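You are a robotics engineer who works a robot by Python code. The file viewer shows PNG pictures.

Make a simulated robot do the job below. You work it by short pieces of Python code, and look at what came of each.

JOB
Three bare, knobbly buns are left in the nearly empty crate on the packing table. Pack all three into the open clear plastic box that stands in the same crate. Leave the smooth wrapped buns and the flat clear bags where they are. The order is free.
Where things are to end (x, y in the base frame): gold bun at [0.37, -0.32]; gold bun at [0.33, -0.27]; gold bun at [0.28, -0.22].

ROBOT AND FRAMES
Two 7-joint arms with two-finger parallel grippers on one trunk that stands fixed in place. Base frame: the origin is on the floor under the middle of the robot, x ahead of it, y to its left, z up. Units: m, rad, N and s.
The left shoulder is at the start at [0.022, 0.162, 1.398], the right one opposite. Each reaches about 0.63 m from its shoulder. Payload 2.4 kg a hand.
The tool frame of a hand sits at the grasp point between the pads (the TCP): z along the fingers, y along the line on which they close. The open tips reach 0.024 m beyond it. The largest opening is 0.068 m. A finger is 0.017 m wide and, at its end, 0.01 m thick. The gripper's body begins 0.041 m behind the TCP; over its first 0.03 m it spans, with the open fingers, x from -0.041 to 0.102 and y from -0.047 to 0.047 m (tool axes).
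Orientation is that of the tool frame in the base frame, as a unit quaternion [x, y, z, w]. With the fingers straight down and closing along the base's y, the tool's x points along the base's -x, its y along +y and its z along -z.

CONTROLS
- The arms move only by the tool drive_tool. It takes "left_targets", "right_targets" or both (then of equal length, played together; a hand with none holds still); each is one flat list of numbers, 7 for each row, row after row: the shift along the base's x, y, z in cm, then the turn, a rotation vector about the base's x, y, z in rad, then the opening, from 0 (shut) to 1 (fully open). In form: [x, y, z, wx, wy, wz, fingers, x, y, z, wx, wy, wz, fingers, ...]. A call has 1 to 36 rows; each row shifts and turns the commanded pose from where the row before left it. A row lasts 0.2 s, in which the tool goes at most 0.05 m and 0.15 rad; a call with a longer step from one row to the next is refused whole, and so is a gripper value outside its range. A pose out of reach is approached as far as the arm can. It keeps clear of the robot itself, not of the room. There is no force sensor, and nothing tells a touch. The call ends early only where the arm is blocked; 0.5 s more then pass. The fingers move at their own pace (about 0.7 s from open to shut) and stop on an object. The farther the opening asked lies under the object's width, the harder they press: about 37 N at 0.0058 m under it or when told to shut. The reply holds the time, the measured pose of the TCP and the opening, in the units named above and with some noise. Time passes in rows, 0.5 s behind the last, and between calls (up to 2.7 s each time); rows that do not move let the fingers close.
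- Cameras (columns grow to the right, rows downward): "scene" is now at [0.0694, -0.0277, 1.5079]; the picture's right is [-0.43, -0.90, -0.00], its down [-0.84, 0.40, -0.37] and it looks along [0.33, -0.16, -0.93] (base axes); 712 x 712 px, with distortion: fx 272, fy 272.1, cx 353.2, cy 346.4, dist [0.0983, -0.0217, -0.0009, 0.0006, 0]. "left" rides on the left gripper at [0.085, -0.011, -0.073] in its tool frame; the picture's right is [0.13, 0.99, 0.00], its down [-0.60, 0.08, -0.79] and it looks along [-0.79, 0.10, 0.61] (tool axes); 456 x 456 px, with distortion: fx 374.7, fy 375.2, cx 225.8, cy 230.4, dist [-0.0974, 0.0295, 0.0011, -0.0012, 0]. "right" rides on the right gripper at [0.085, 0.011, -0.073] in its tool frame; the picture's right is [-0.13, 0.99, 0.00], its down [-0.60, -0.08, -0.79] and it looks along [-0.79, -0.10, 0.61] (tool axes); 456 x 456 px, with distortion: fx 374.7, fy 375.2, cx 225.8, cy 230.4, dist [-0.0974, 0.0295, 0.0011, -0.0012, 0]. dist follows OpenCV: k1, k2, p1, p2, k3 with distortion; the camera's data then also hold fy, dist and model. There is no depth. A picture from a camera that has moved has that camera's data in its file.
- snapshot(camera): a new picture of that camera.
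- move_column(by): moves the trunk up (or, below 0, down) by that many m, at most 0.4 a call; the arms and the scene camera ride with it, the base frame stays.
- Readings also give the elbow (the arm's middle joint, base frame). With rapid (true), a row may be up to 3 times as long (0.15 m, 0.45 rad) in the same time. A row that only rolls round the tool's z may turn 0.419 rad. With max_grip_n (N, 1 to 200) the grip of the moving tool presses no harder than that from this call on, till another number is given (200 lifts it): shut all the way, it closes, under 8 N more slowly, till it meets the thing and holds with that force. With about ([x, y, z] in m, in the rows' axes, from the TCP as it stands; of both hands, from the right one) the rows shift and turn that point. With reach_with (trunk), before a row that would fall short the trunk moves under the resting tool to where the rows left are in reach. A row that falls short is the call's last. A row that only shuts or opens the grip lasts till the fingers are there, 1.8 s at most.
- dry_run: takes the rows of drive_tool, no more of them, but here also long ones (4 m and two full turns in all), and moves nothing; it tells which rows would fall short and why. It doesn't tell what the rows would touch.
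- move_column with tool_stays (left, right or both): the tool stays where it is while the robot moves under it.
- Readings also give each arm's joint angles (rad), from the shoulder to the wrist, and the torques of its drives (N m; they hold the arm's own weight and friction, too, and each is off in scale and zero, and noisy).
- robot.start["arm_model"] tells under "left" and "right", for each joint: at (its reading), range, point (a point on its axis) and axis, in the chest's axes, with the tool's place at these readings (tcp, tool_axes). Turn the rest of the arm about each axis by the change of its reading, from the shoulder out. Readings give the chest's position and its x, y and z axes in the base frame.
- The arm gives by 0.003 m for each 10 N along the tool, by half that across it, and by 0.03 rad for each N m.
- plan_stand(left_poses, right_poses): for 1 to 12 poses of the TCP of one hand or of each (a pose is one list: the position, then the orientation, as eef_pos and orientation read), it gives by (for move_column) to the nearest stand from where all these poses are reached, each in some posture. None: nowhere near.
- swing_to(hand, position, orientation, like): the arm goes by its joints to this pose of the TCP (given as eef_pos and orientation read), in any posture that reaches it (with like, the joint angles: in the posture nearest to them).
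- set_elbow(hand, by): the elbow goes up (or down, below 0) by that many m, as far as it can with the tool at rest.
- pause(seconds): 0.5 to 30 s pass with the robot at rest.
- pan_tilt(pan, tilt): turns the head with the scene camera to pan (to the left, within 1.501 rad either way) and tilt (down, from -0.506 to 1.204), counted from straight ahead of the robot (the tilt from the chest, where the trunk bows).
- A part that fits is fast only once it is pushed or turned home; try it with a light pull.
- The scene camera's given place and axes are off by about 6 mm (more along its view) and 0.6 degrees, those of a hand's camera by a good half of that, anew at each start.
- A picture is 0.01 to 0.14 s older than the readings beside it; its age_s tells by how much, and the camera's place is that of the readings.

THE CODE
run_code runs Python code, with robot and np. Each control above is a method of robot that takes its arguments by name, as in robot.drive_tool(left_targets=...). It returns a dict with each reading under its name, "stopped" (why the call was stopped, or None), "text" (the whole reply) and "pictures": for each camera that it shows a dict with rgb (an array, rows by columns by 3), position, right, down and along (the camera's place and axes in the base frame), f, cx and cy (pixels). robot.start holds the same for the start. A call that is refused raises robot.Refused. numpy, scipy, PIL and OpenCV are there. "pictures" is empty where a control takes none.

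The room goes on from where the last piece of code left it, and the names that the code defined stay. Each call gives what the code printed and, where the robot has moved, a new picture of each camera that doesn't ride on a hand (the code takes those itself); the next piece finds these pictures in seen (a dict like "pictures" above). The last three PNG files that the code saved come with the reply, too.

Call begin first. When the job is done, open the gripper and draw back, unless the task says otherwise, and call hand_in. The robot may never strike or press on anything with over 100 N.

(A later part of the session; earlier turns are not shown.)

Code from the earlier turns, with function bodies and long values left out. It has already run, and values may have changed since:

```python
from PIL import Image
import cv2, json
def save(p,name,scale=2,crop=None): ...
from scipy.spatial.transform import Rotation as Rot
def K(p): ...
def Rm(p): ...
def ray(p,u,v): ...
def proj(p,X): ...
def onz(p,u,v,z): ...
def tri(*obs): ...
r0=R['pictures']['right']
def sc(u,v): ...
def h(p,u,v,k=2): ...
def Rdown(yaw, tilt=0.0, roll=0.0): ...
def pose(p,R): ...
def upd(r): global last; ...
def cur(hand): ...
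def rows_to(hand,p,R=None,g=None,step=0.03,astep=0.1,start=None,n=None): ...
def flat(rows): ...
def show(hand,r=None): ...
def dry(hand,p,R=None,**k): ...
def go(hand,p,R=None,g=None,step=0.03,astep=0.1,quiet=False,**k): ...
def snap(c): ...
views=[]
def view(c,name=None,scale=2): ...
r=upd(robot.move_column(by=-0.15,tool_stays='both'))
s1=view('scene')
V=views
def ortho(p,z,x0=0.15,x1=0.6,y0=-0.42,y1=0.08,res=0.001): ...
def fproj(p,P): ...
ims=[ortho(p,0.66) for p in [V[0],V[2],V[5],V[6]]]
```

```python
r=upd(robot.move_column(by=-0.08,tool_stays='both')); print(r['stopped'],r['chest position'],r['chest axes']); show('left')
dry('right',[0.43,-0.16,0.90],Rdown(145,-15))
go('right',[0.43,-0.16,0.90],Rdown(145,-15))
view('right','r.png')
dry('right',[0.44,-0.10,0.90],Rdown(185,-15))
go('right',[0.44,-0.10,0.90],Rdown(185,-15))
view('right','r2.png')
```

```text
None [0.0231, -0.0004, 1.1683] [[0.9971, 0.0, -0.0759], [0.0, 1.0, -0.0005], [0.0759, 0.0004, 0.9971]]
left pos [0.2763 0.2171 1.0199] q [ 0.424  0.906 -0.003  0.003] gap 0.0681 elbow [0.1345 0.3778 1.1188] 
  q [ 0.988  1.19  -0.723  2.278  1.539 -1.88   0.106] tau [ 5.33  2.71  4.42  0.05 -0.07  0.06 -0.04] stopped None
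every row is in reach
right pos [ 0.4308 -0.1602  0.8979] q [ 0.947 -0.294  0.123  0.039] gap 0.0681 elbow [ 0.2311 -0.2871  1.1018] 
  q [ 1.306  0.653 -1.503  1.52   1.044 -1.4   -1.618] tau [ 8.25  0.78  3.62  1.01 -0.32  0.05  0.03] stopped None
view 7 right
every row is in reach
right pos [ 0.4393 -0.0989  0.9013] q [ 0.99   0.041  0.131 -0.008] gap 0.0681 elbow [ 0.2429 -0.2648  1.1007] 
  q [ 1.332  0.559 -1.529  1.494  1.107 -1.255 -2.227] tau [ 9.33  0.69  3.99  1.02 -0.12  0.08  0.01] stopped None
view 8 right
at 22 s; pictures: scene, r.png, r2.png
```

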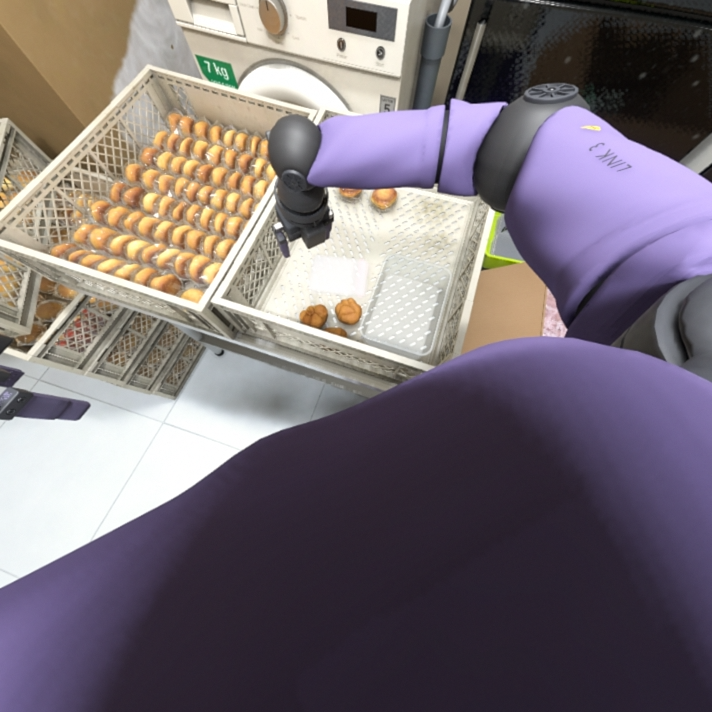

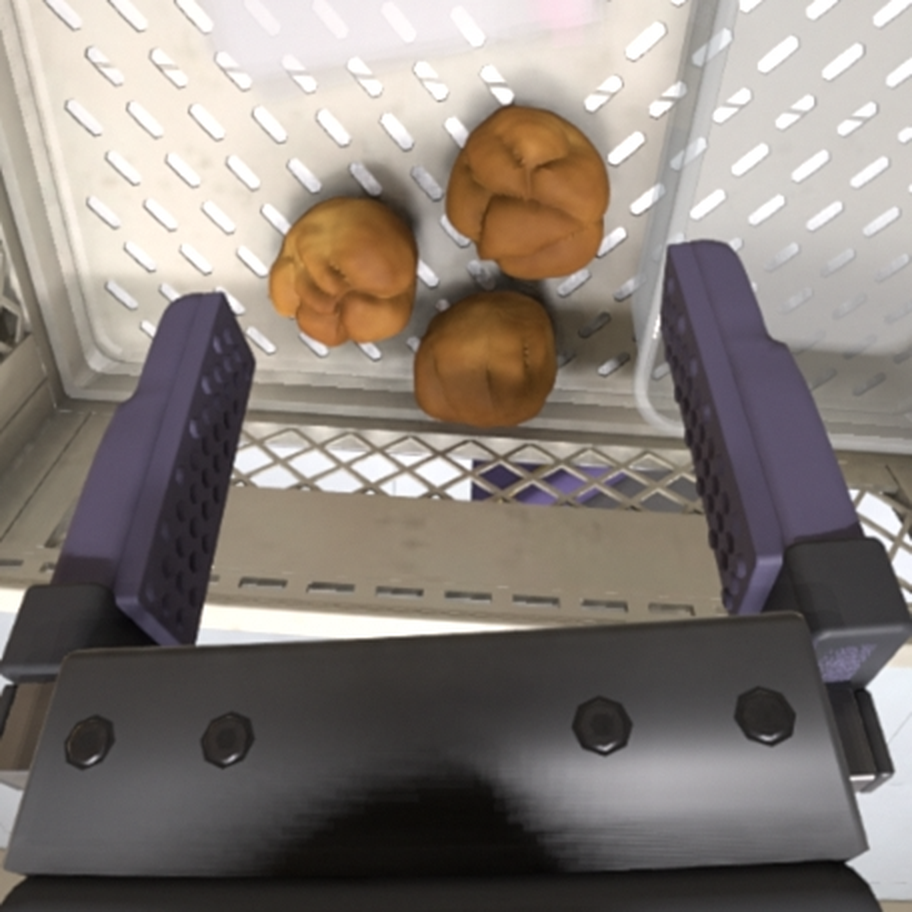

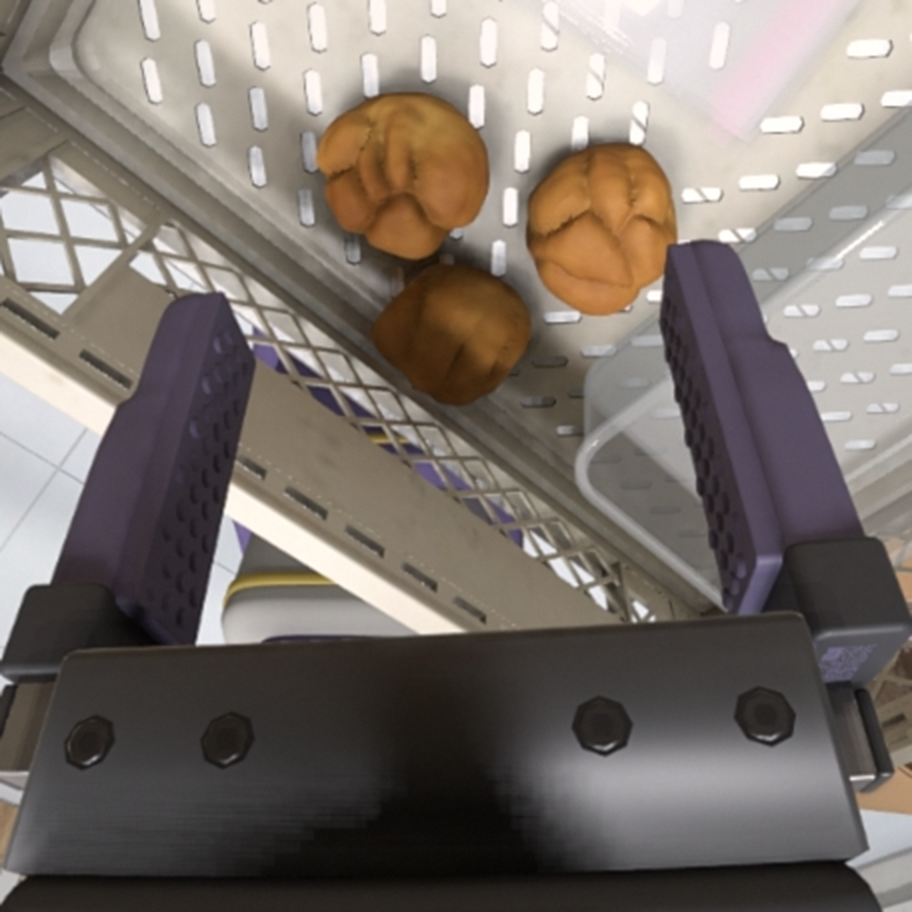

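```python
from scipy.optimize import least_squares
from scipy import ndimage as ndi
r0=dict(r0); r0['cam']='right'; r0['tcp']=(np.array(robot.start['right_eef_pos']),Rot.from_quat(robot.start['right_orientation']))
RV=[r0,V[0],V[2],V[5],V[6],V[7],V[8]]
# finger/body mask for the right camera
fm=np.zeros((912,912),np.uint8)
for poly in [[(150,285),(232,280),(268,360),(210,640),(0,680),(0,590),(45,570),(105,400)],[(655,232),(745,230),(800,335),(875,530),(912,530),(912,680),(715,620),(648,320)],[(0,640),(912,595),(912,912),(0,912)]]:
    cv2.fillPoly(fm,[np.array(poly)],255)
fmask=cv2.resize(fm,(456,456))>0
def slots(p):
    im=np.asarray(p['rgb']).astype(float); b=im[...,2]
    th=b-ndi.grey_opening(b,size=(11,11))
    m=(th>22)&~fmask&(b>150)
    lab,n=ndi.label(m); out=[]
    for i in range(1,n+1):
        yy,xx=np.nonzero(lab==i)
        if len(xx)<14 or len(xx)>260 or xx.min()<2 or yy.min()<2 or xx.max()>453: continue
        w=th[yy,xx]; u=(xx*w).sum()/w.sum(); v=(yy*w).sum()/w.sum()
        out.append((u,v))
    return np.array(out)
SL=[slots(p) for p in RV]
import matplotlib; matplotlib.use('Agg'); import matplotlib.pyplot as plt
fig,ax=plt.subplots(figsize=(11,11))
for p,s in zip(RV,SL):
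    P=np.array([onz(p,u,v,0.652) for u,v in s]); ax.plot(-P[:,1],P[:,0],'.')
ax.set_xlim(-0.1,0.4);ax.set_ylim(0.15,0.65);ax.set_aspect('equal');fig.tight_layout();fig.savefig('o.png',dpi=90)
```

```text
Traceback (most recent call last):
  File "code11", line 23, in <module>
    import matplotlib; matplotlib.use('Agg'); import matplotlib.pyplot as plt
    ^^^^^^^^^^^^^^^^^
ModuleNotFoundError: No module named 'matplotlib'
at 22 s; pictures: none, as the robot has not moved
```

```python
cols=[(255,0,0),(0,160,0),(0,0,255),(200,160,0),(200,0,200),(0,190,190),(0,0,0),(120,120,120),(255,120,0)]
def plotslots(ps,SL,z):
    im=np.full((1000,1000,3),255,np.uint8)
    for i,(p,s) in enumerate(zip(ps,SL)):
        for u,v in s:
            P=onz(p,u,v,z); cv2.circle(im,(int((0.1-P[1])*2000),int((0.65-P[0])*2000)),3,cols[i%9],-1)
    return im
Image.fromarray(plotslots(RV,SL,0.652)).save('o.png')
```

```text
at 22 s; pictures: o.png
```

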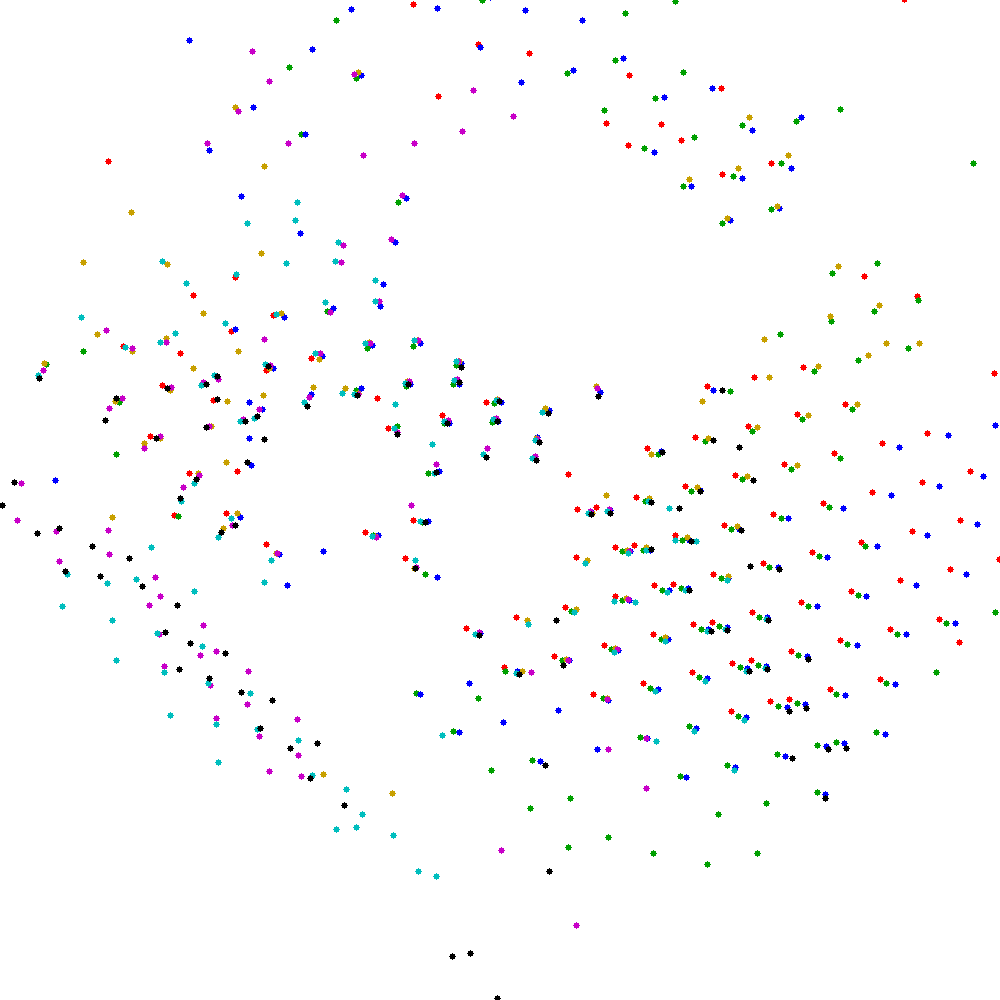

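```python
RV=[V[0],V[2],V[5],V[6],V[7],V[8]]
SL=[slots(p) for p in RV]
def tracks(RV,SL,z,thr=0.005):
    PP=[np.array([onz(p,u,v,z)[:2] for u,v in s]) for p,s in zip(RV,SL)]
    pairs=[]
    for i in range(len(RV)):
        for j in range(i+1,len(RV)):
            D=np.linalg.norm(PP[i][:,None]-PP[j][None],axis=2)
            for a in range(len(PP[i])):
                b=D[a].argmin()
                q=PP[i][a]
                u=(q[0]-0.447)*0.72-(q[1]-0.095)*0.69
                if D[a,b]<thr and D[:,b].argmin()==a and u>0.035: pairs.append((i,a,j,b))
    return np.array(pairs)
def adj(p,he,dv=np.zeros(6)):
    q=dict(p); R=Rm(p)
    U,_,Vt=np.linalg.svd(R); R=U@Vt
    R2=Rot.from_rotvec(dv[3:]).as_matrix()@R@Rot.from_rotvec(he[3:]).as_matrix()
    q['position']=np.array(p['position'])+R@he[:3]+dv[:3]
    q['right'],q['down'],q['along']=R2.T
    return q
def norm_pts(p,s):
    n=cv2.undistortPointsIter(np.array(s,float)[:,None],K(p),np.array(p['dist'],float),None,None,(3,100,1e-9))[:,0]
    return np.c_[n,np.ones(len(n))]
def BA(RV,SL,z0=0.652):
    pr=tracks(RV,SL,z0); NP=[norm_pts(p,s) for p,s in zip(RV,SL)]
    def res(x):
        he=x[:6];z=x[6];dv=x[7:].reshape(-1,6)
        PP=[]
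        for p,n,d in zip(RV,NP,dv):
            q=adj(p,he,d); D=n@Rm(q).T; o=q['position']; PP.append((o+D*((z-o[2])/D[:,2])[:,None])[:,:2])
        e=np.array([PP[i][a]-PP[j][b] for i,a,j,b in pr]).ravel()/0.0015
        e=np.sign(e)*np.sqrt(2*np.log1p(e*e/2*4)/4)
        return np.r_[e,he[:3]/0.003,he[3:]/0.006,(dv[:,:3]/0.0006).ravel(),(dv[:,3:]/0.002).ravel()]
    x0=np.zeros(7+6*len(RV));x0[6]=z0
    s=least_squares(res,x0,x_scale=0.001)
    cov=np.linalg.inv(s.jac.T@s.jac)
    print('n',len(pr),'he',s.x[:6],'z',s.x[6],'sd',np.sqrt(np.diag(cov))[:7],'med',np.median(np.abs(s.fun[:2*len(pr)]))*0.0015)
    print(s.x[7:].reshape(-1,6))
    return s.x[:6],s.x[6],s.x[7:].reshape(-1,6)
he,zf,dv=BA(RV,SL)
RA=[adj(p,he,d) for p,d in zip(RV,dv)]
Image.fromarray(plotslots(RA,SL,zf)).save('o.png')
def bunmask(p):
    im=np.asarray(p['rgb']).astype(float)
    s=(im[...,0]-im[...,2])/(im[...,0]+im[...,2]+10)
    return ndi.gaussian_filter(s,0.5)>0.27
Image.fromarray(np.vstack([np.hstack([bunmask(p)*255 for p in RA[:3]]),np.hstack([bunmask(p)*255 for p in RA[3:]])]).astype(np.uint8)).save('m.png')
```

```text
n 551 he [ 0.001   0.0047  0.0035 -0.0058  0.0002  0.0002] z 0.6758909267584899 sd [0.001  0.0021 0.0024 0.0021 0.0035 0.0045 0.0041] med 0.00024169707081205959
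[[ 0.0001 -0.      0.      0.0003  0.0004 -0.0003]
 [-0.0002 -0.0002 -0.0001 -0.0005  0.0005  0.0005]
 [ 0.      0.0004  0.0001  0.0013  0.     -0.0007]
 [ 0.0002  0.0001  0.0002  0.0009 -0.001  -0.0005]
 [-0.     -0.0001 -0.0002 -0.0002 -0.0001  0.0005]
 [-0.     -0.0001 -0.0001 -0.0005 -0.      0.0005]]
at 22 s; pictures: o.png, m.png
```

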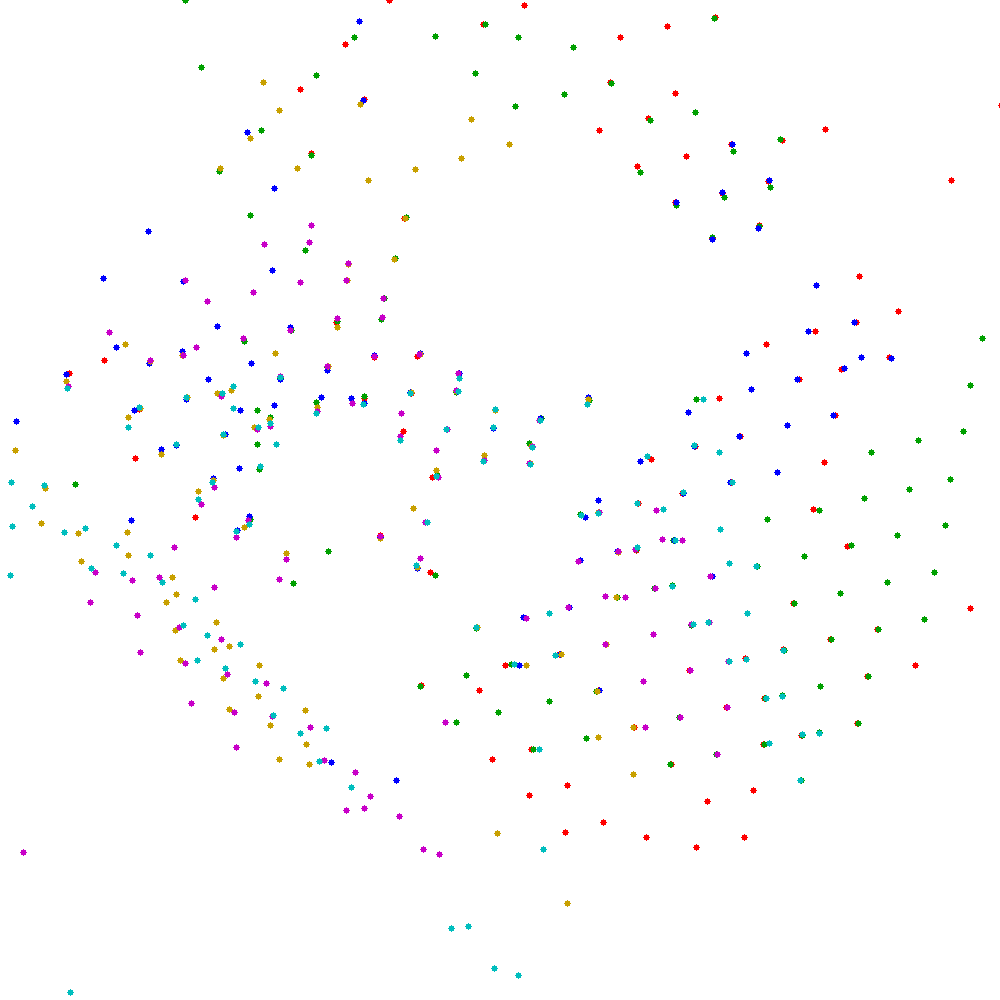

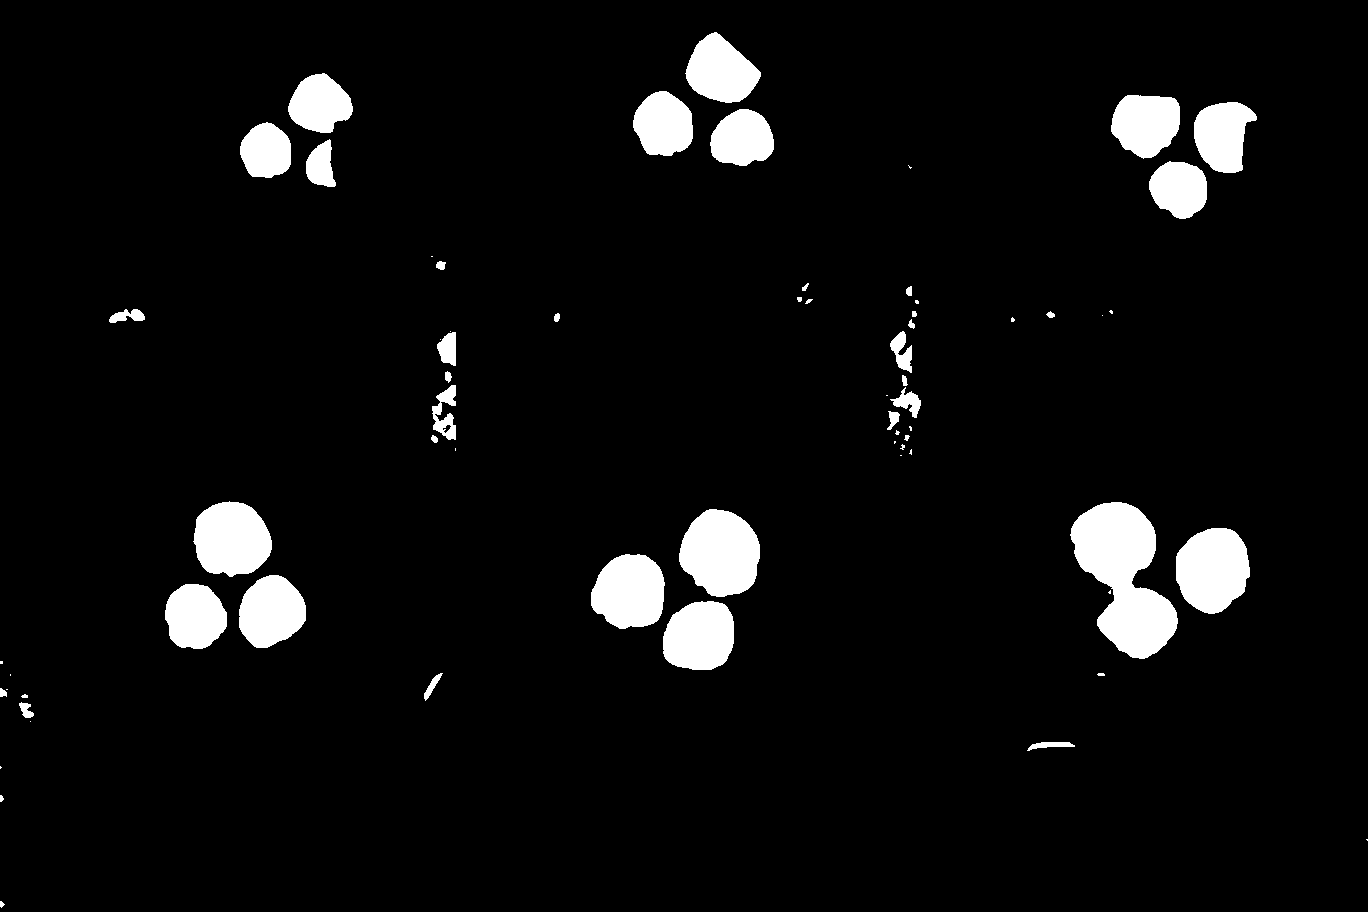

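```python
new=[]
for p,R in [([0.40,-0.17,0.88],Rdown(100,-15)),([0.33,-0.24,0.88],Rdown(100,-15)),([0.44,-0.28,0.88],Rdown(100,-15)),([0.38,-0.27,0.98],Rdown(100,-15)),([0.38,-0.30,0.88],Rdown(80,0)),([0.30,-0.26,0.88],Rdown(45,0)),([0.28,-0.20,0.88],Rdown(10,-15)),([0.36,-0.10,0.88],Rdown(-30,-25))]:
    d=robot.dry_run(right_targets=flat(rows_to('right',p,R)))
    if 'every row' not in d['text']: print('skip',p,d['text']); continue
    go('right',p,R,quiet=True); robot.pause(seconds=0.5); 
    last=robot.pause(seconds=0.5)
    new.append(view('right'))
show('right')
ims=[np.asarray(p['rgb']).astype(np.uint8) for p in new]
while len(ims)<9: ims.append(ims[0]*0)
Image.fromarray(np.vstack([np.hstack(ims[i:i+3]) for i in (0,3,6)])).save('m.png')
```

```text
view 9 right
view 10 right
view 11 right
view 12 right
view 13 right
view 14 right
view 15 right
view 16 right
right pos [ 0.3613 -0.0998  0.8791] q [ 0.252  0.943  0.054 -0.209] gap 0.0681 elbow [ 0.2325 -0.2546  1.0594] 
  q [ 1.101  0.496 -1.203  1.248  1.497 -1.662  1.204] tau [ 8.57  0.68  3.13  1.4   0.32 -0.14  0.01] stopped None
at 46 s; pictures: scene, m.png
```

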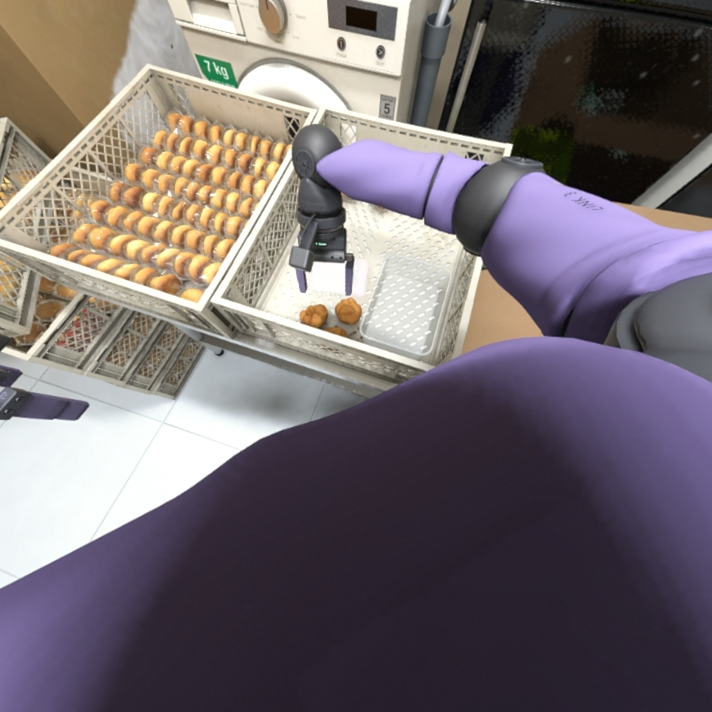

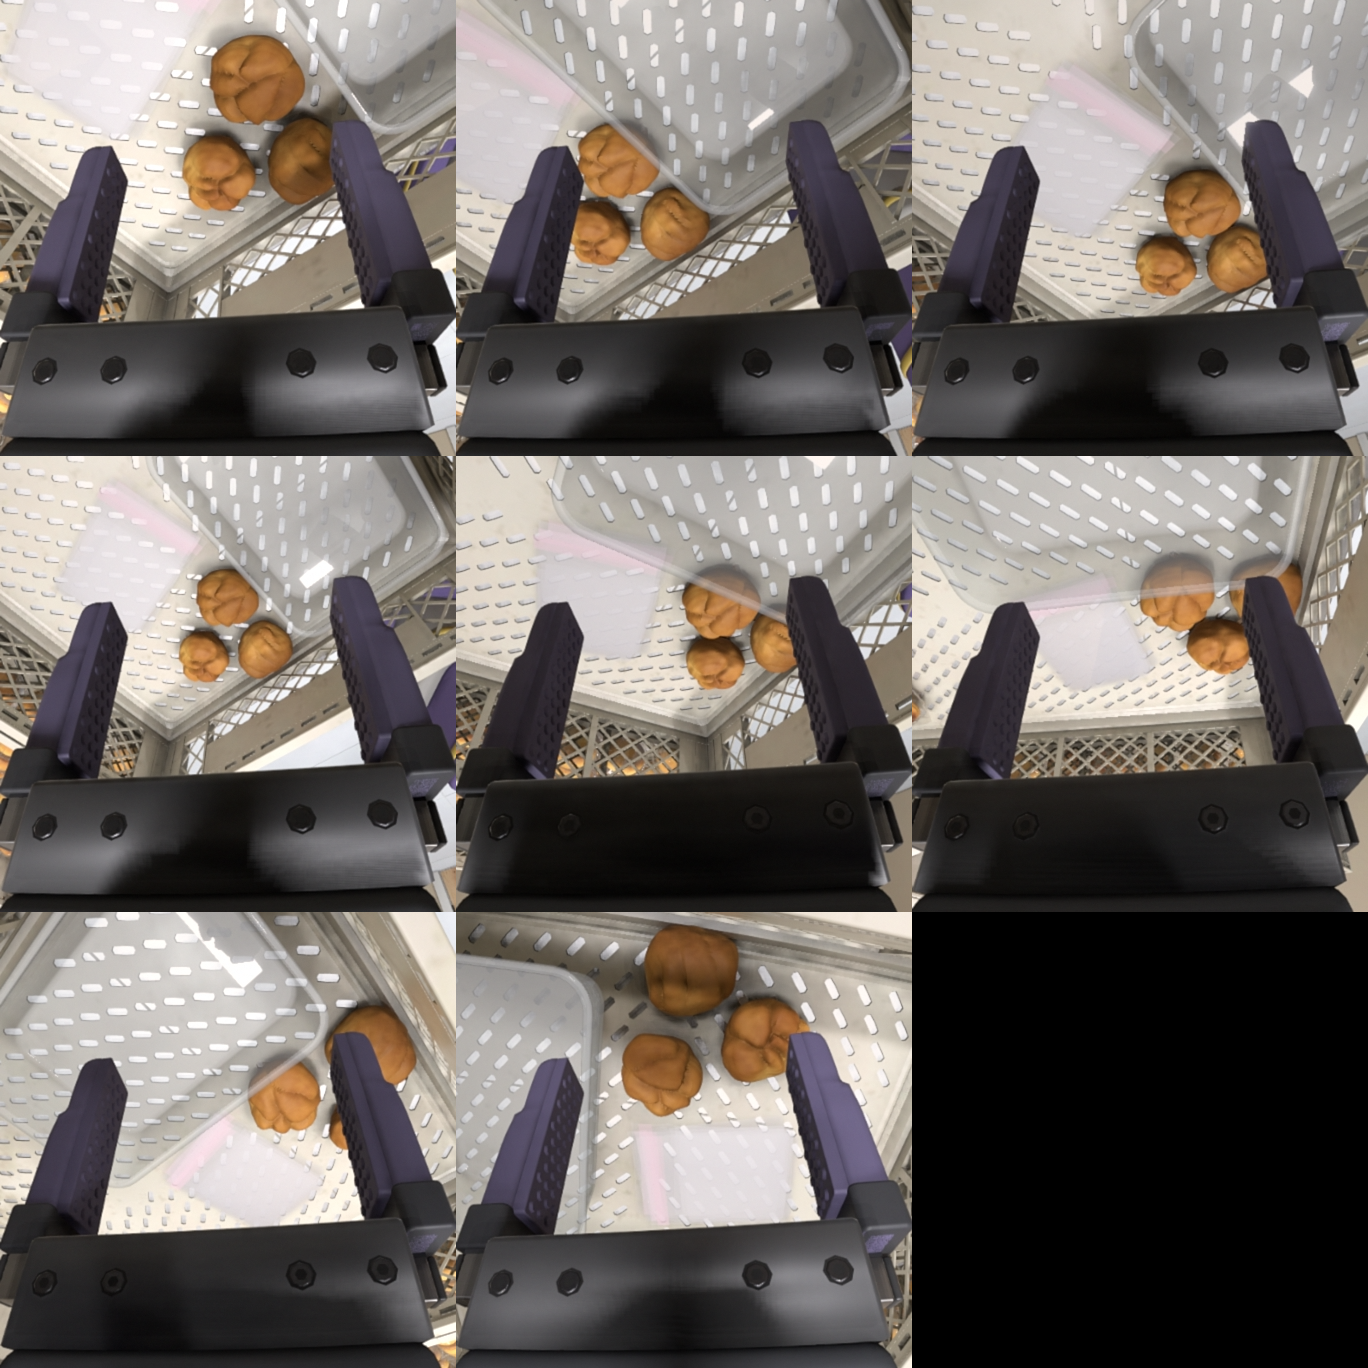

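```python
RV=[V[0],V[2],V[5],V[6],V[7],V[8]]+new
SL=[slots(p) for p in RV]
def BA2(RV,SL,x0,thr):
    he=x0[:6];z=x0[6];dv=x0[7:].reshape(-1,6)
    pr=tracks([adj(p,he,d) for p,d in zip(RV,dv)],SL,z,thr); NP=[norm_pts(p,s) for p,s in zip(RV,SL)]
    off=np.r_[0,np.cumsum([len(s) for s in SL])]
    ia=off[pr[:,0]]+pr[:,1]; ib=off[pr[:,2]]+pr[:,3]
    def res(x):
        he=x[:6];z=x[6];dv=x[7:].reshape(-1,6)
        PP=[];H=[]
        for p,n,d in zip(RV,NP,dv):
            q=adj(p,he,d); D=n@Rm(q).T; o=q['position']; PP.append((o+D*((z-o[2])/D[:,2])[:,None])[:,:2]); H.append(o[2]-z)
        PP=np.vstack(PP)
        e=(PP[ia]-PP[ib]).ravel()/0.0015*0.33/np.mean(H)
        e=np.sign(e)*np.sqrt(2*np.log1p(e*e/2*4)/4)*0.6
        return np.r_[e,he[:3]/0.003,he[3:]/0.006,(dv[:,:3]/0.0006).ravel(),(dv[:,3:]/0.002).ravel()]
    s=least_squares(res,x0,x_scale=0.001,max_nfev=40)
    cov=np.linalg.inv(s.jac.T@s.jac)
    print('n',len(pr),'he',s.x[:6],'z',s.x[6],'sd',np.sqrt(np.diag(cov))[:7],'med',np.median(np.abs(s.fun[:2*len(pr)]))*0.0015/0.6)
    return s.x
x=np.r_[he*0.5,0.664,np.zeros(6*len(RV))]
for thr in (0.005,0.003,0.002): x=BA2(RV,SL,x,thr)
he=x[:6];zf=x[6];dv=x[7:].reshape(-1,6);print(dv)
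RA=[adj(p,he,d) for p,d in zip(RV,dv)]
Image.fromarray(plotslots(RA,SL,zf)).save('o.png')
```

```text
n 2977 he [ 0.001   0.0014  0.0048 -0.0067 -0.0025  0.0044] z 0.6689681826920116 sd [0.0007 0.0012 0.0017 0.0014 0.0025 0.0031 0.0019] med 0.00026128414422734526
n 2818 he [ 0.0011  0.0015  0.0049 -0.0065 -0.0027  0.0044] z 0.6691211647767406 sd [0.0007 0.0012 0.0017 0.0014 0.0025 0.0032 0.0019] med 0.00023939173022970823
n 2543 he [ 0.001   0.0015  0.0048 -0.0067 -0.0026  0.0045] z 0.6691873655143131 sd [0.0007 0.0012 0.0017 0.0014 0.0025 0.0032 0.0019] med 0.00021484723287339567
[[-0.0002  0.0001  0.0004  0.0006 -0.0001 -0.0007]
 [-0.0001  0.      0.0001  0.0002 -0.      0.0006]
 [-0.0002  0.0003  0.0002  0.0014  0.0004 -0.0005]
 [ 0.0001  0.0001  0.0002  0.0007 -0.0005 -0.0004]
 [-0.0001 -0.0003 -0.0003 -0.0009 -0.0001  0.0008]
 [ 0.0001 -0.0003 -0.0003 -0.0009 -0.0009 -0.0001]
 [-0.0001 -0.0001 -0.0001 -0.0005  0.0006 -0.0008]
 [-0.      0.     -0.     -0.0001  0.0003  0.0001]
 [ 0.0002  0.0005 -0.0005  0.0004 -0.001   0.0001]
 [-0.     -0.     -0.0003 -0.0006  0.0003  0.001 ]
 [ 0.0005  0.0005  0.0003  0.0016 -0.0009 -0.0019]
 [ 0.0001 -0.0003  0.0001 -0.0006 -0.0008  0.0004]
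 [-0.0004 -0.0006 -0.     -0.002   0.0014 -0.0008]
 [ 0.0002  0.0002  0.0003  0.0001 -0.0011  0.0013]]
at 46 s; pictures: o.png
```

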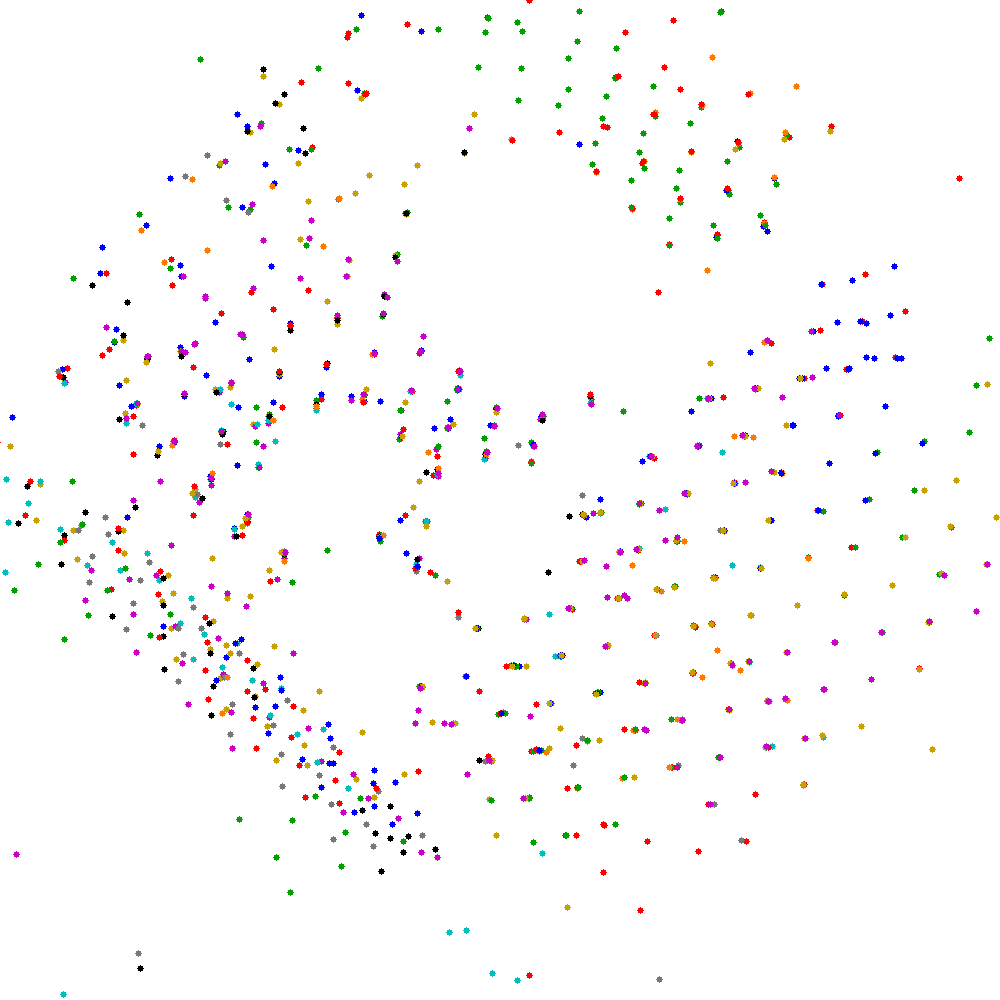

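```python
def satmap(p):
    im=np.asarray(p['rgb']).astype(float)
    return (im[...,0]-im[...,2])/(im[...,0]+im[...,2]+10)
def hull(RA,c,occ=None,rad=0.045,z0=0.668,z1=0.74,res=0.001,maxbad=0,thr=0.3):
    g=np.arange(-rad,rad,res); zs=np.arange(z0,z1,res)
    X,Y,Z=np.meshgrid(c[0]+g,c[1]+g,zs,indexing='ij'); P=np.c_[X.ravel(),Y.ravel(),Z.ravel()]
    bad=np.zeros(len(P),int)
    for i,p in enumerate(RA):
        uv=fproj(p,P); ins=(uv>0).all(1)&(uv<455).all(1)
        s=ndi.map_coordinates(satmap(p),[uv[:,1],uv[:,0]],order=1)
        f=ndi.map_coordinates(fmask.astype(float),[uv[:,1],uv[:,0]],order=0)>0
        bad+=ins&~f&(s<thr)
    ok=(bad<=maxbad).reshape(X.shape)
    lab,n=ndi.label(ndi.binary_opening(ok,iterations=3))
    l=lab[len(g)//2,len(g)//2,20]
    m=ndi.binary_dilation(lab==l,iterations=2)&ok
    return P[m.ravel()]
# view index: 0:V0 1:V2 2:V5 3:V6 4:V7 5:V8 6..13 new
use={'A':[0,1,3,4,5,6,8,9,13],'B':list(range(14)),'C':[2,3,4,5,6,8,9,12,13]}
c0={'A':[0.3845,-0.151],'B':[0.41,-0.066],'C':[0.333,-0.083]}
H={}
for k in 'ABC':
    P=hull([RA[i] for i in use[k]],c0[k]);H[k]=P
    print(k,'centre',P.mean(0),'zmax',P[:,2].max())
    for z in (0.672,0.68,0.686,0.692,0.70,0.71):
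        Q=P[np.abs(P[:,2]-z)<0.0006]
        if len(Q)==0: continue
        print('  z',z,[int(round(np.ptp(Q[:,:2]@[np.cos(a),np.sin(a)])*1000+1)) for a in np.radians(np.arange(0,180,15))],Q.mean(0)[:2])
ims=[ortho(RA[i],0.688,0.27,0.47,-0.22,0.0,0.0005) for i in (1,3,4,5,6,13)]
Image.fromarray(np.vstack([np.hstack(ims[:3]),np.hstack(ims[3:])])).save('o.png')
```

```text
A centre [ 0.3849 -0.1511  0.6936] zmax 0.7390000000000001
  z 0.672 [61, 59, 57, 53, 57, 57, 55, 57, 57, 56, 60, 62] [ 0.386  -0.1502]
  z 0.68 [65, 64, 62, 58, 61, 62, 59, 61, 62, 61, 65, 67] [ 0.3861 -0.1508]
  z 0.686 [67, 67, 65, 61, 64, 63, 60, 61, 63, 64, 68, 69] [ 0.3856 -0.1508]
  z 0.692 [67, 67, 66, 64, 65, 63, 60, 60, 63, 65, 69, 69] [ 0.3846 -0.1507]
  z 0.7 [63, 63, 62, 60, 61, 60, 57, 56, 59, 62, 63, 63] [ 0.3842 -0.1508]
  z 0.71 [53, 53, 53, 53, 54, 51, 46, 44, 50, 53, 54, 54] [ 0.3841 -0.1519]
B centre [ 0.4091 -0.0719  0.6909] zmax 0.7340000000000001
  z 0.672 [56, 56, 56, 59, 64, 65, 62, 60, 58, 56, 56, 57] [ 0.4113 -0.0673]
  z 0.68 [60, 60, 60, 63, 66, 68, 66, 64, 63, 61, 62, 61] [ 0.4109 -0.0694]
  z 0.686 [61, 61, 62, 64, 68, 69, 67, 65, 65, 64, 62, 61] [ 0.4104 -0.0703]
  z 0.692 [60, 60, 63, 64, 68, 68, 67, 66, 65, 63, 61, 59] [ 0.4095 -0.0708]
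  z 0.7 [54, 55, 57, 59, 61, 61, 61, 63, 62, 59, 55, 53] [ 0.4078 -0.0729]
  z 0.71 [43, 43, 44, 43, 45, 47, 49, 51, 50, 47, 44, 43] [ 0.406  -0.0782]
C centre [ 0.3377 -0.0879  0.6939] zmax 0.7390000000000001
  z 0.672 [59, 60, 61, 60, 62, 66, 68, 67, 64, 60, 60, 60] [ 0.3356 -0.0852]
  z 0.68 [65, 65, 65, 64, 67, 71, 72, 72, 67, 63, 63, 65] [ 0.336  -0.0871]
  z 0.686 [65, 66, 66, 65, 68, 72, 72, 71, 67, 63, 63, 64] [ 0.3361 -0.0875]
  z 0.692 [65, 66, 65, 64, 67, 71, 71, 69, 65, 62, 62, 63] [ 0.3365 -0.0868]
  z 0.7 [59, 61, 61, 61, 64, 67, 67, 65, 61, 58, 57, 58] [ 0.3378 -0.0869]
  z 0.71 [51, 52, 51, 51, 54, 58, 58, 55, 52, 48, 49, 51] [ 0.3396 -0.089 ]
at 46 s; pictures: o.png
```

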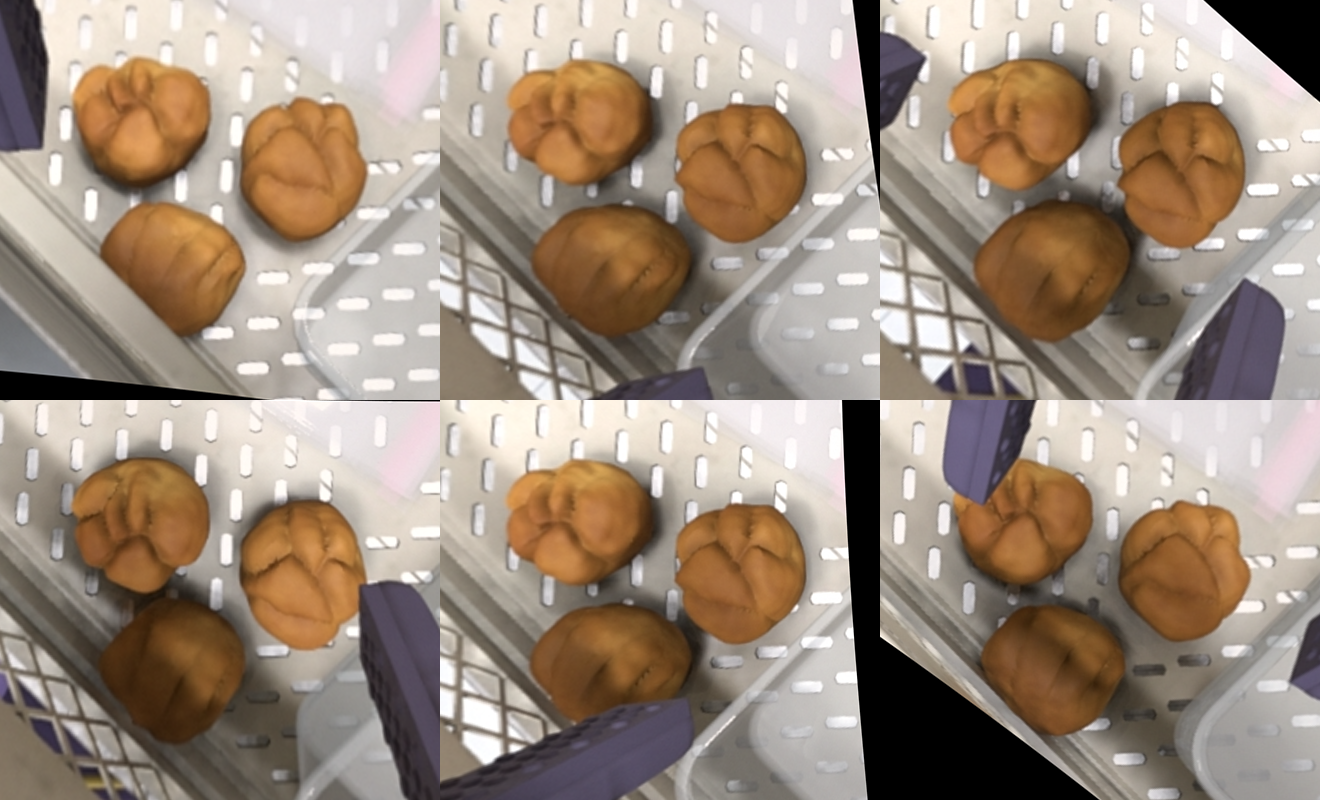

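```python
# crate frame: u along the crate (away from the near wall), v along near wall to the left
ang=np.radians(-44); U=np.array([np.cos(ang),np.sin(ang),0]); W=np.array([-np.sin(ang),np.cos(ang),0]); O=np.array([0.336,-0.087,0])
def ortho2(p,z,u0=-0.08,u1=0.26,v0=-0.26,v1=0.08,res=0.001,grid=True):
    us=np.arange(u1,u0,-res);vs=np.arange(v1,v0,-res)
    A,B=np.meshgrid(us,vs,indexing='ij')
    P=O+A.ravel()[:,None]*U+B.ravel()[:,None]*W+[0,0,z]
    uv=fproj(p,P)
    im=cv2.remap(np.asarray(p['rgb']).astype(np.uint8),uv[:,0].reshape(A.shape).astype(np.float32),uv[:,1].reshape(A.shape).astype(np.float32),cv2.INTER_CUBIC)
    if grid:
        for a in np.arange(-0.4,0.6,0.02):
            for b in np.arange(-0.4,0.4,0.02):
                r=int(round((u1-a)/res));c=int(round((v1-b)/res))
                if 0<=r<im.shape[0]-1 and 0<=c<im.shape[1]-1: im[r:r+2,c:c+2]=(255,0,0) if abs(a)<1e-6 or abs(b)<1e-6 else (0,0,255)
    return im
ims=[ortho2(RA[i],0.74,res=0.00075) for i in (0,1,2,4,5,7,9,12,13)]
Image.fromarray(np.vstack([np.hstack(ims[i:i+3]) for i in (0,3,6)])).save('o.png')
```

```text
at 46 s; pictures: o.png
```

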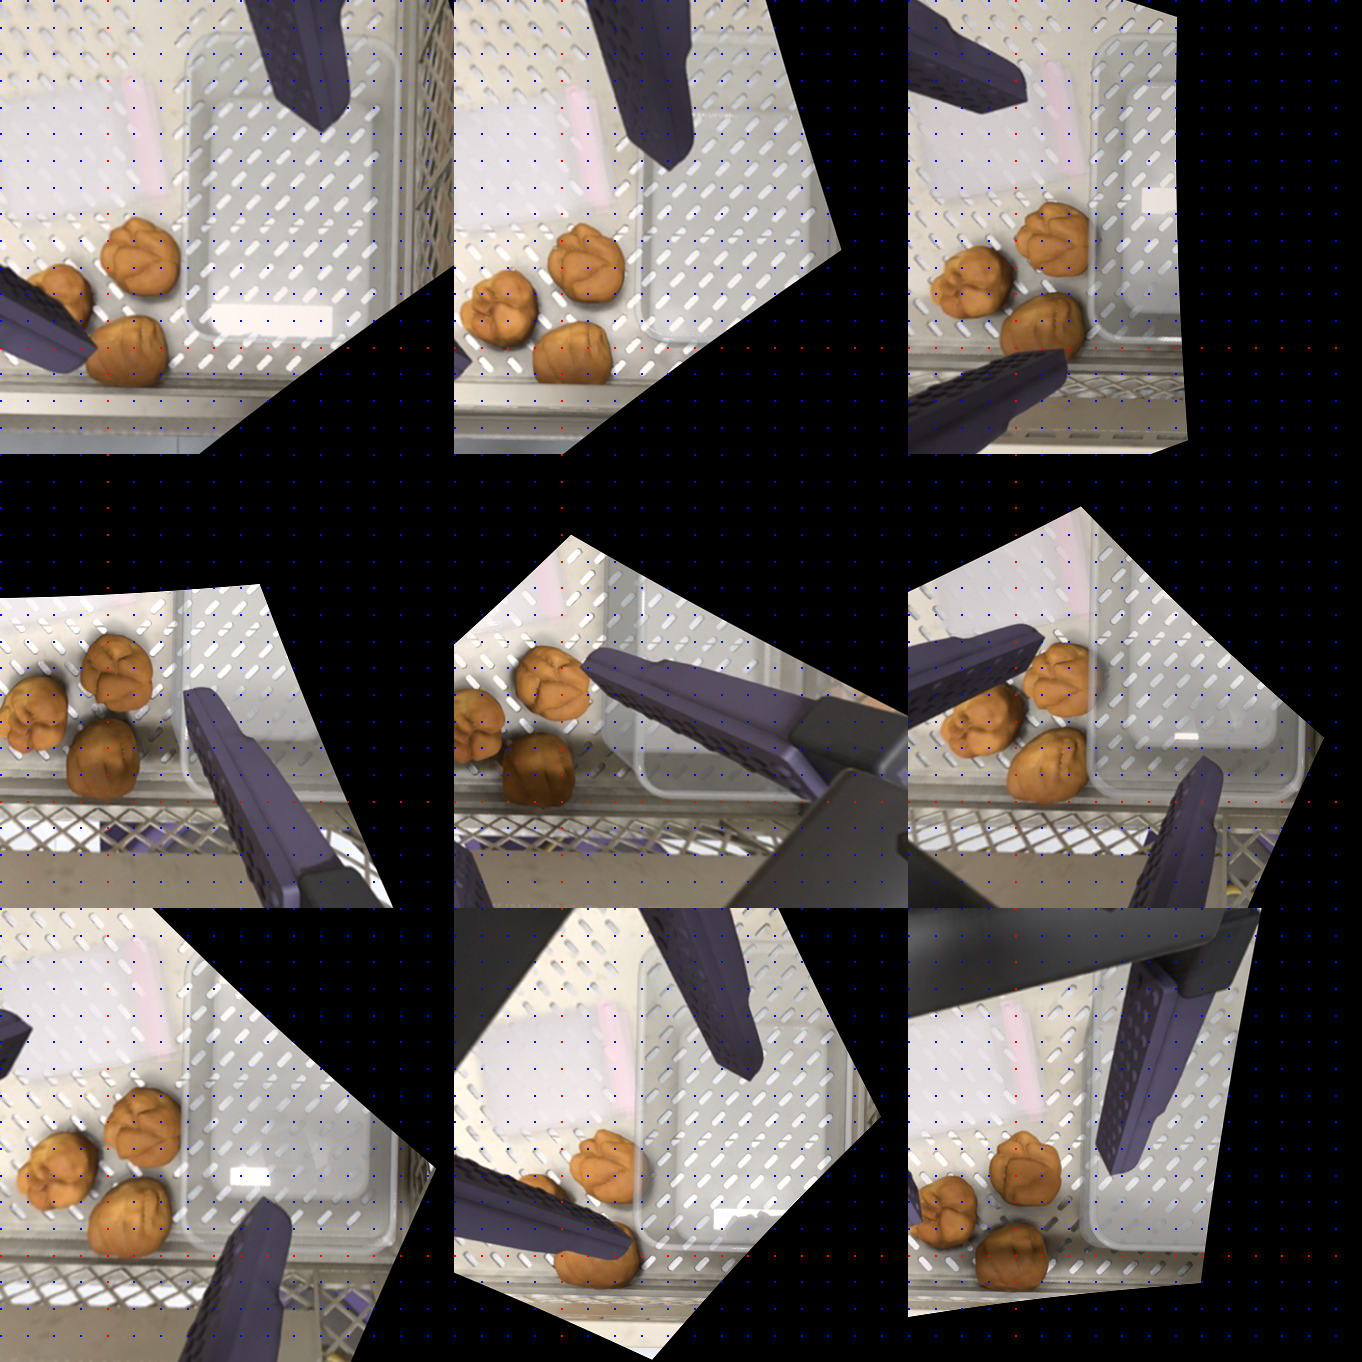

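```python
def lineplane(p,a,b):
    o,d1=ray(p,(a[0]+.5)/2-.5,(a[1]+.5)/2-.5);o,d2=ray(p,(b[0]+.5)/2-.5,(b[1]+.5)/2-.5);n=np.cross(d1,d2);n/=np.linalg.norm(n);return n,n@o
def uvz(P): P=np.array(P); return np.array([(P-O)@U,(P-O)@W,P[2]])
def xyz(u,v,z): return O+u*U+v*W+np.array([0,0,z])
for z in (0.82,0.83):
    ims=[ortho2(RA[i],z,u0=-0.1,u1=0.0,v0=-0.2,v1=0.2,res=0.0006) for i in (0,1,2,3,4,5,9,12)]
    Image.fromarray(np.vstack([np.hstack(ims[i:i+2]) for i in (0,2,4,6)])).save('o%d.png'%(z*100))
```

```text
at 46 s; pictures: o82.png, o83.png
```

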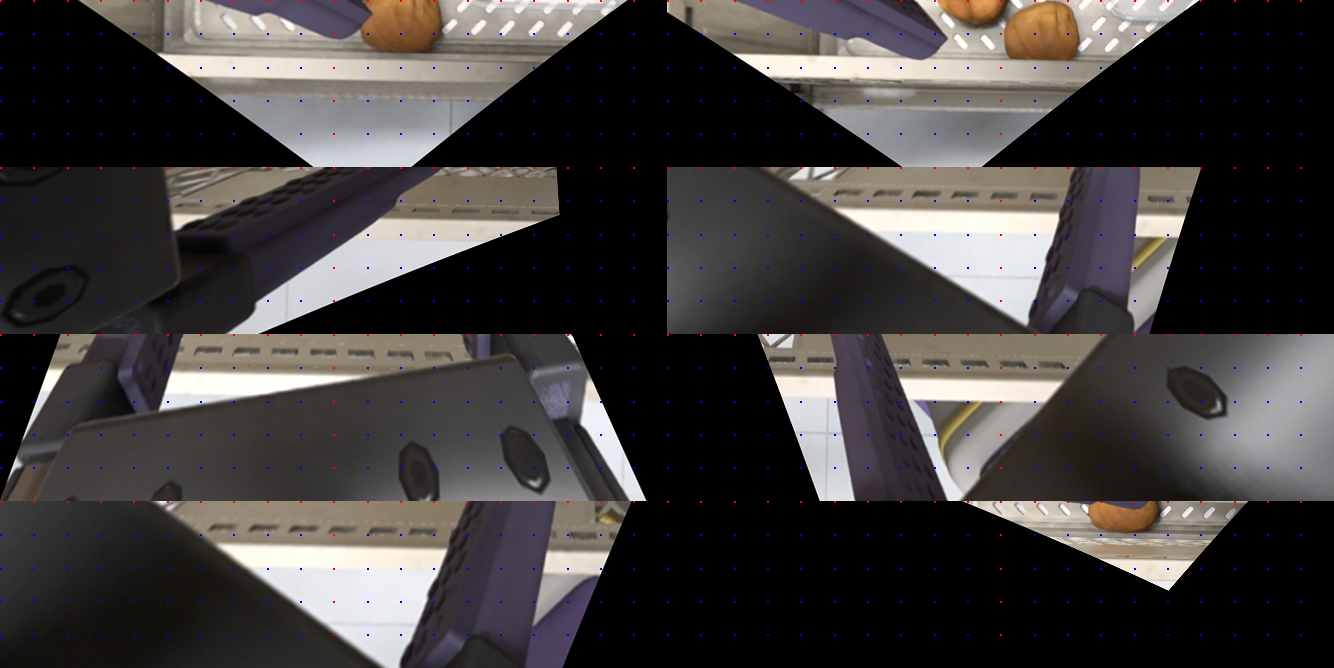

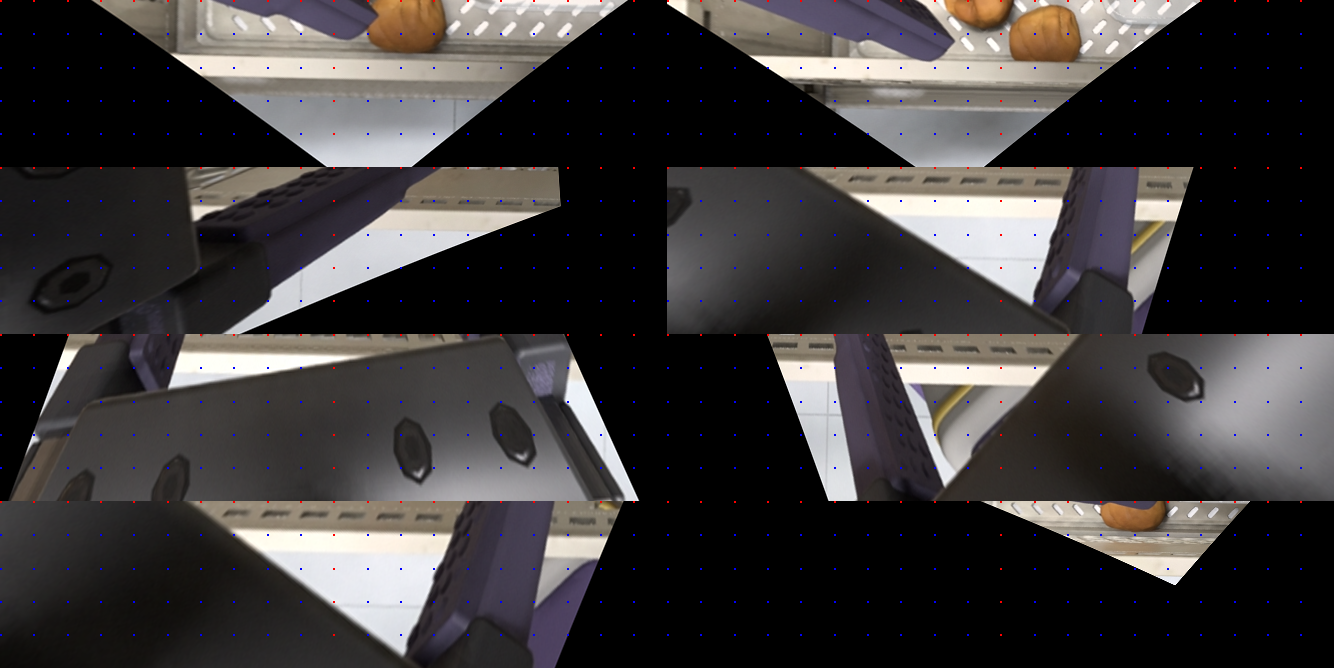

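```python
def totool(p):
    q=dict(p); t,R=p['tcp']; Ri=R.inv()
    q['position']=Ri.apply(np.array(p['position'])-t)
    for k in ('right','down','along'): q[k]=Ri.apply(np.array(p[k]))
    return q
T=totool(adj(V[8],he)); T0=totool(V[8])
print(T['position'],T0['position'])
for name,(u,v),z in [('body L',(65,655),-0.041),('body R',(800,613),-0.041),('tipL in',(224,293),0.024),('tipL out',(172,298),0.024),('tipR in',(668,245),0.024),('tipR out',(722,241),0.024)]:
    print(name,onz(*h(T,u,v),z),onz(*h(T0,u,v),z))
go('right',[0.36,-0.12,0.93],Rdown(0,0))
go('left',[0.33,0.14,1.0],Rdown(-85,20))
view('left','l.png')
s1=view('scene'); save(s1,'s.png',3,(200,80,533,413))
```

```text
[ 0.0815  0.0109 -0.0727] [ 0.0864  0.0105 -0.0744]
body L [ 0.0107 -0.0419 -0.041 ] [ 0.0126 -0.0441 -0.041 ]
body R [ 0.0109  0.0362 -0.041 ] [ 0.0133  0.0371 -0.041 ]
tipL in [ 0.0061 -0.0374  0.024 ] [ 0.0103 -0.0382  0.024 ]
tipL out [ 0.0064 -0.0466  0.024 ] [ 0.0106 -0.0475  0.024 ]
tipR in [0.0061 0.035  0.024 ] [0.0107 0.0352 0.024 ]
tipR out [0.0059 0.0435 0.024 ] [0.0106 0.0437 0.024 ]
right pos [ 0.36   -0.1196  0.9324] q [-0.001  1.     0.002  0.001] gap 0.0681 elbow [ 0.2225 -0.3012  1.0913] 
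  q [ 1.216  0.709 -1.281  1.81   1.258 -1.641  1.04 ] tau [ 7.63  0.24  3.8   0.85  0.08 -0.01 -0.03] stopped None
left pos [0.3281 0.1393 1.0005] q [ 0.667  0.725 -0.114  0.126] gap 0.0681 elbow [0.1696 0.3447 1.0865] 
  q [ 0.993  0.948 -0.792  2.059  1.511 -1.632 -0.525] tau [7.02 2.2  5.35 1.4  0.11 0.27 0.05] stopped None
view 17 left
view 18 scene
at 49 s; pictures: scene, l.png, s.png
```

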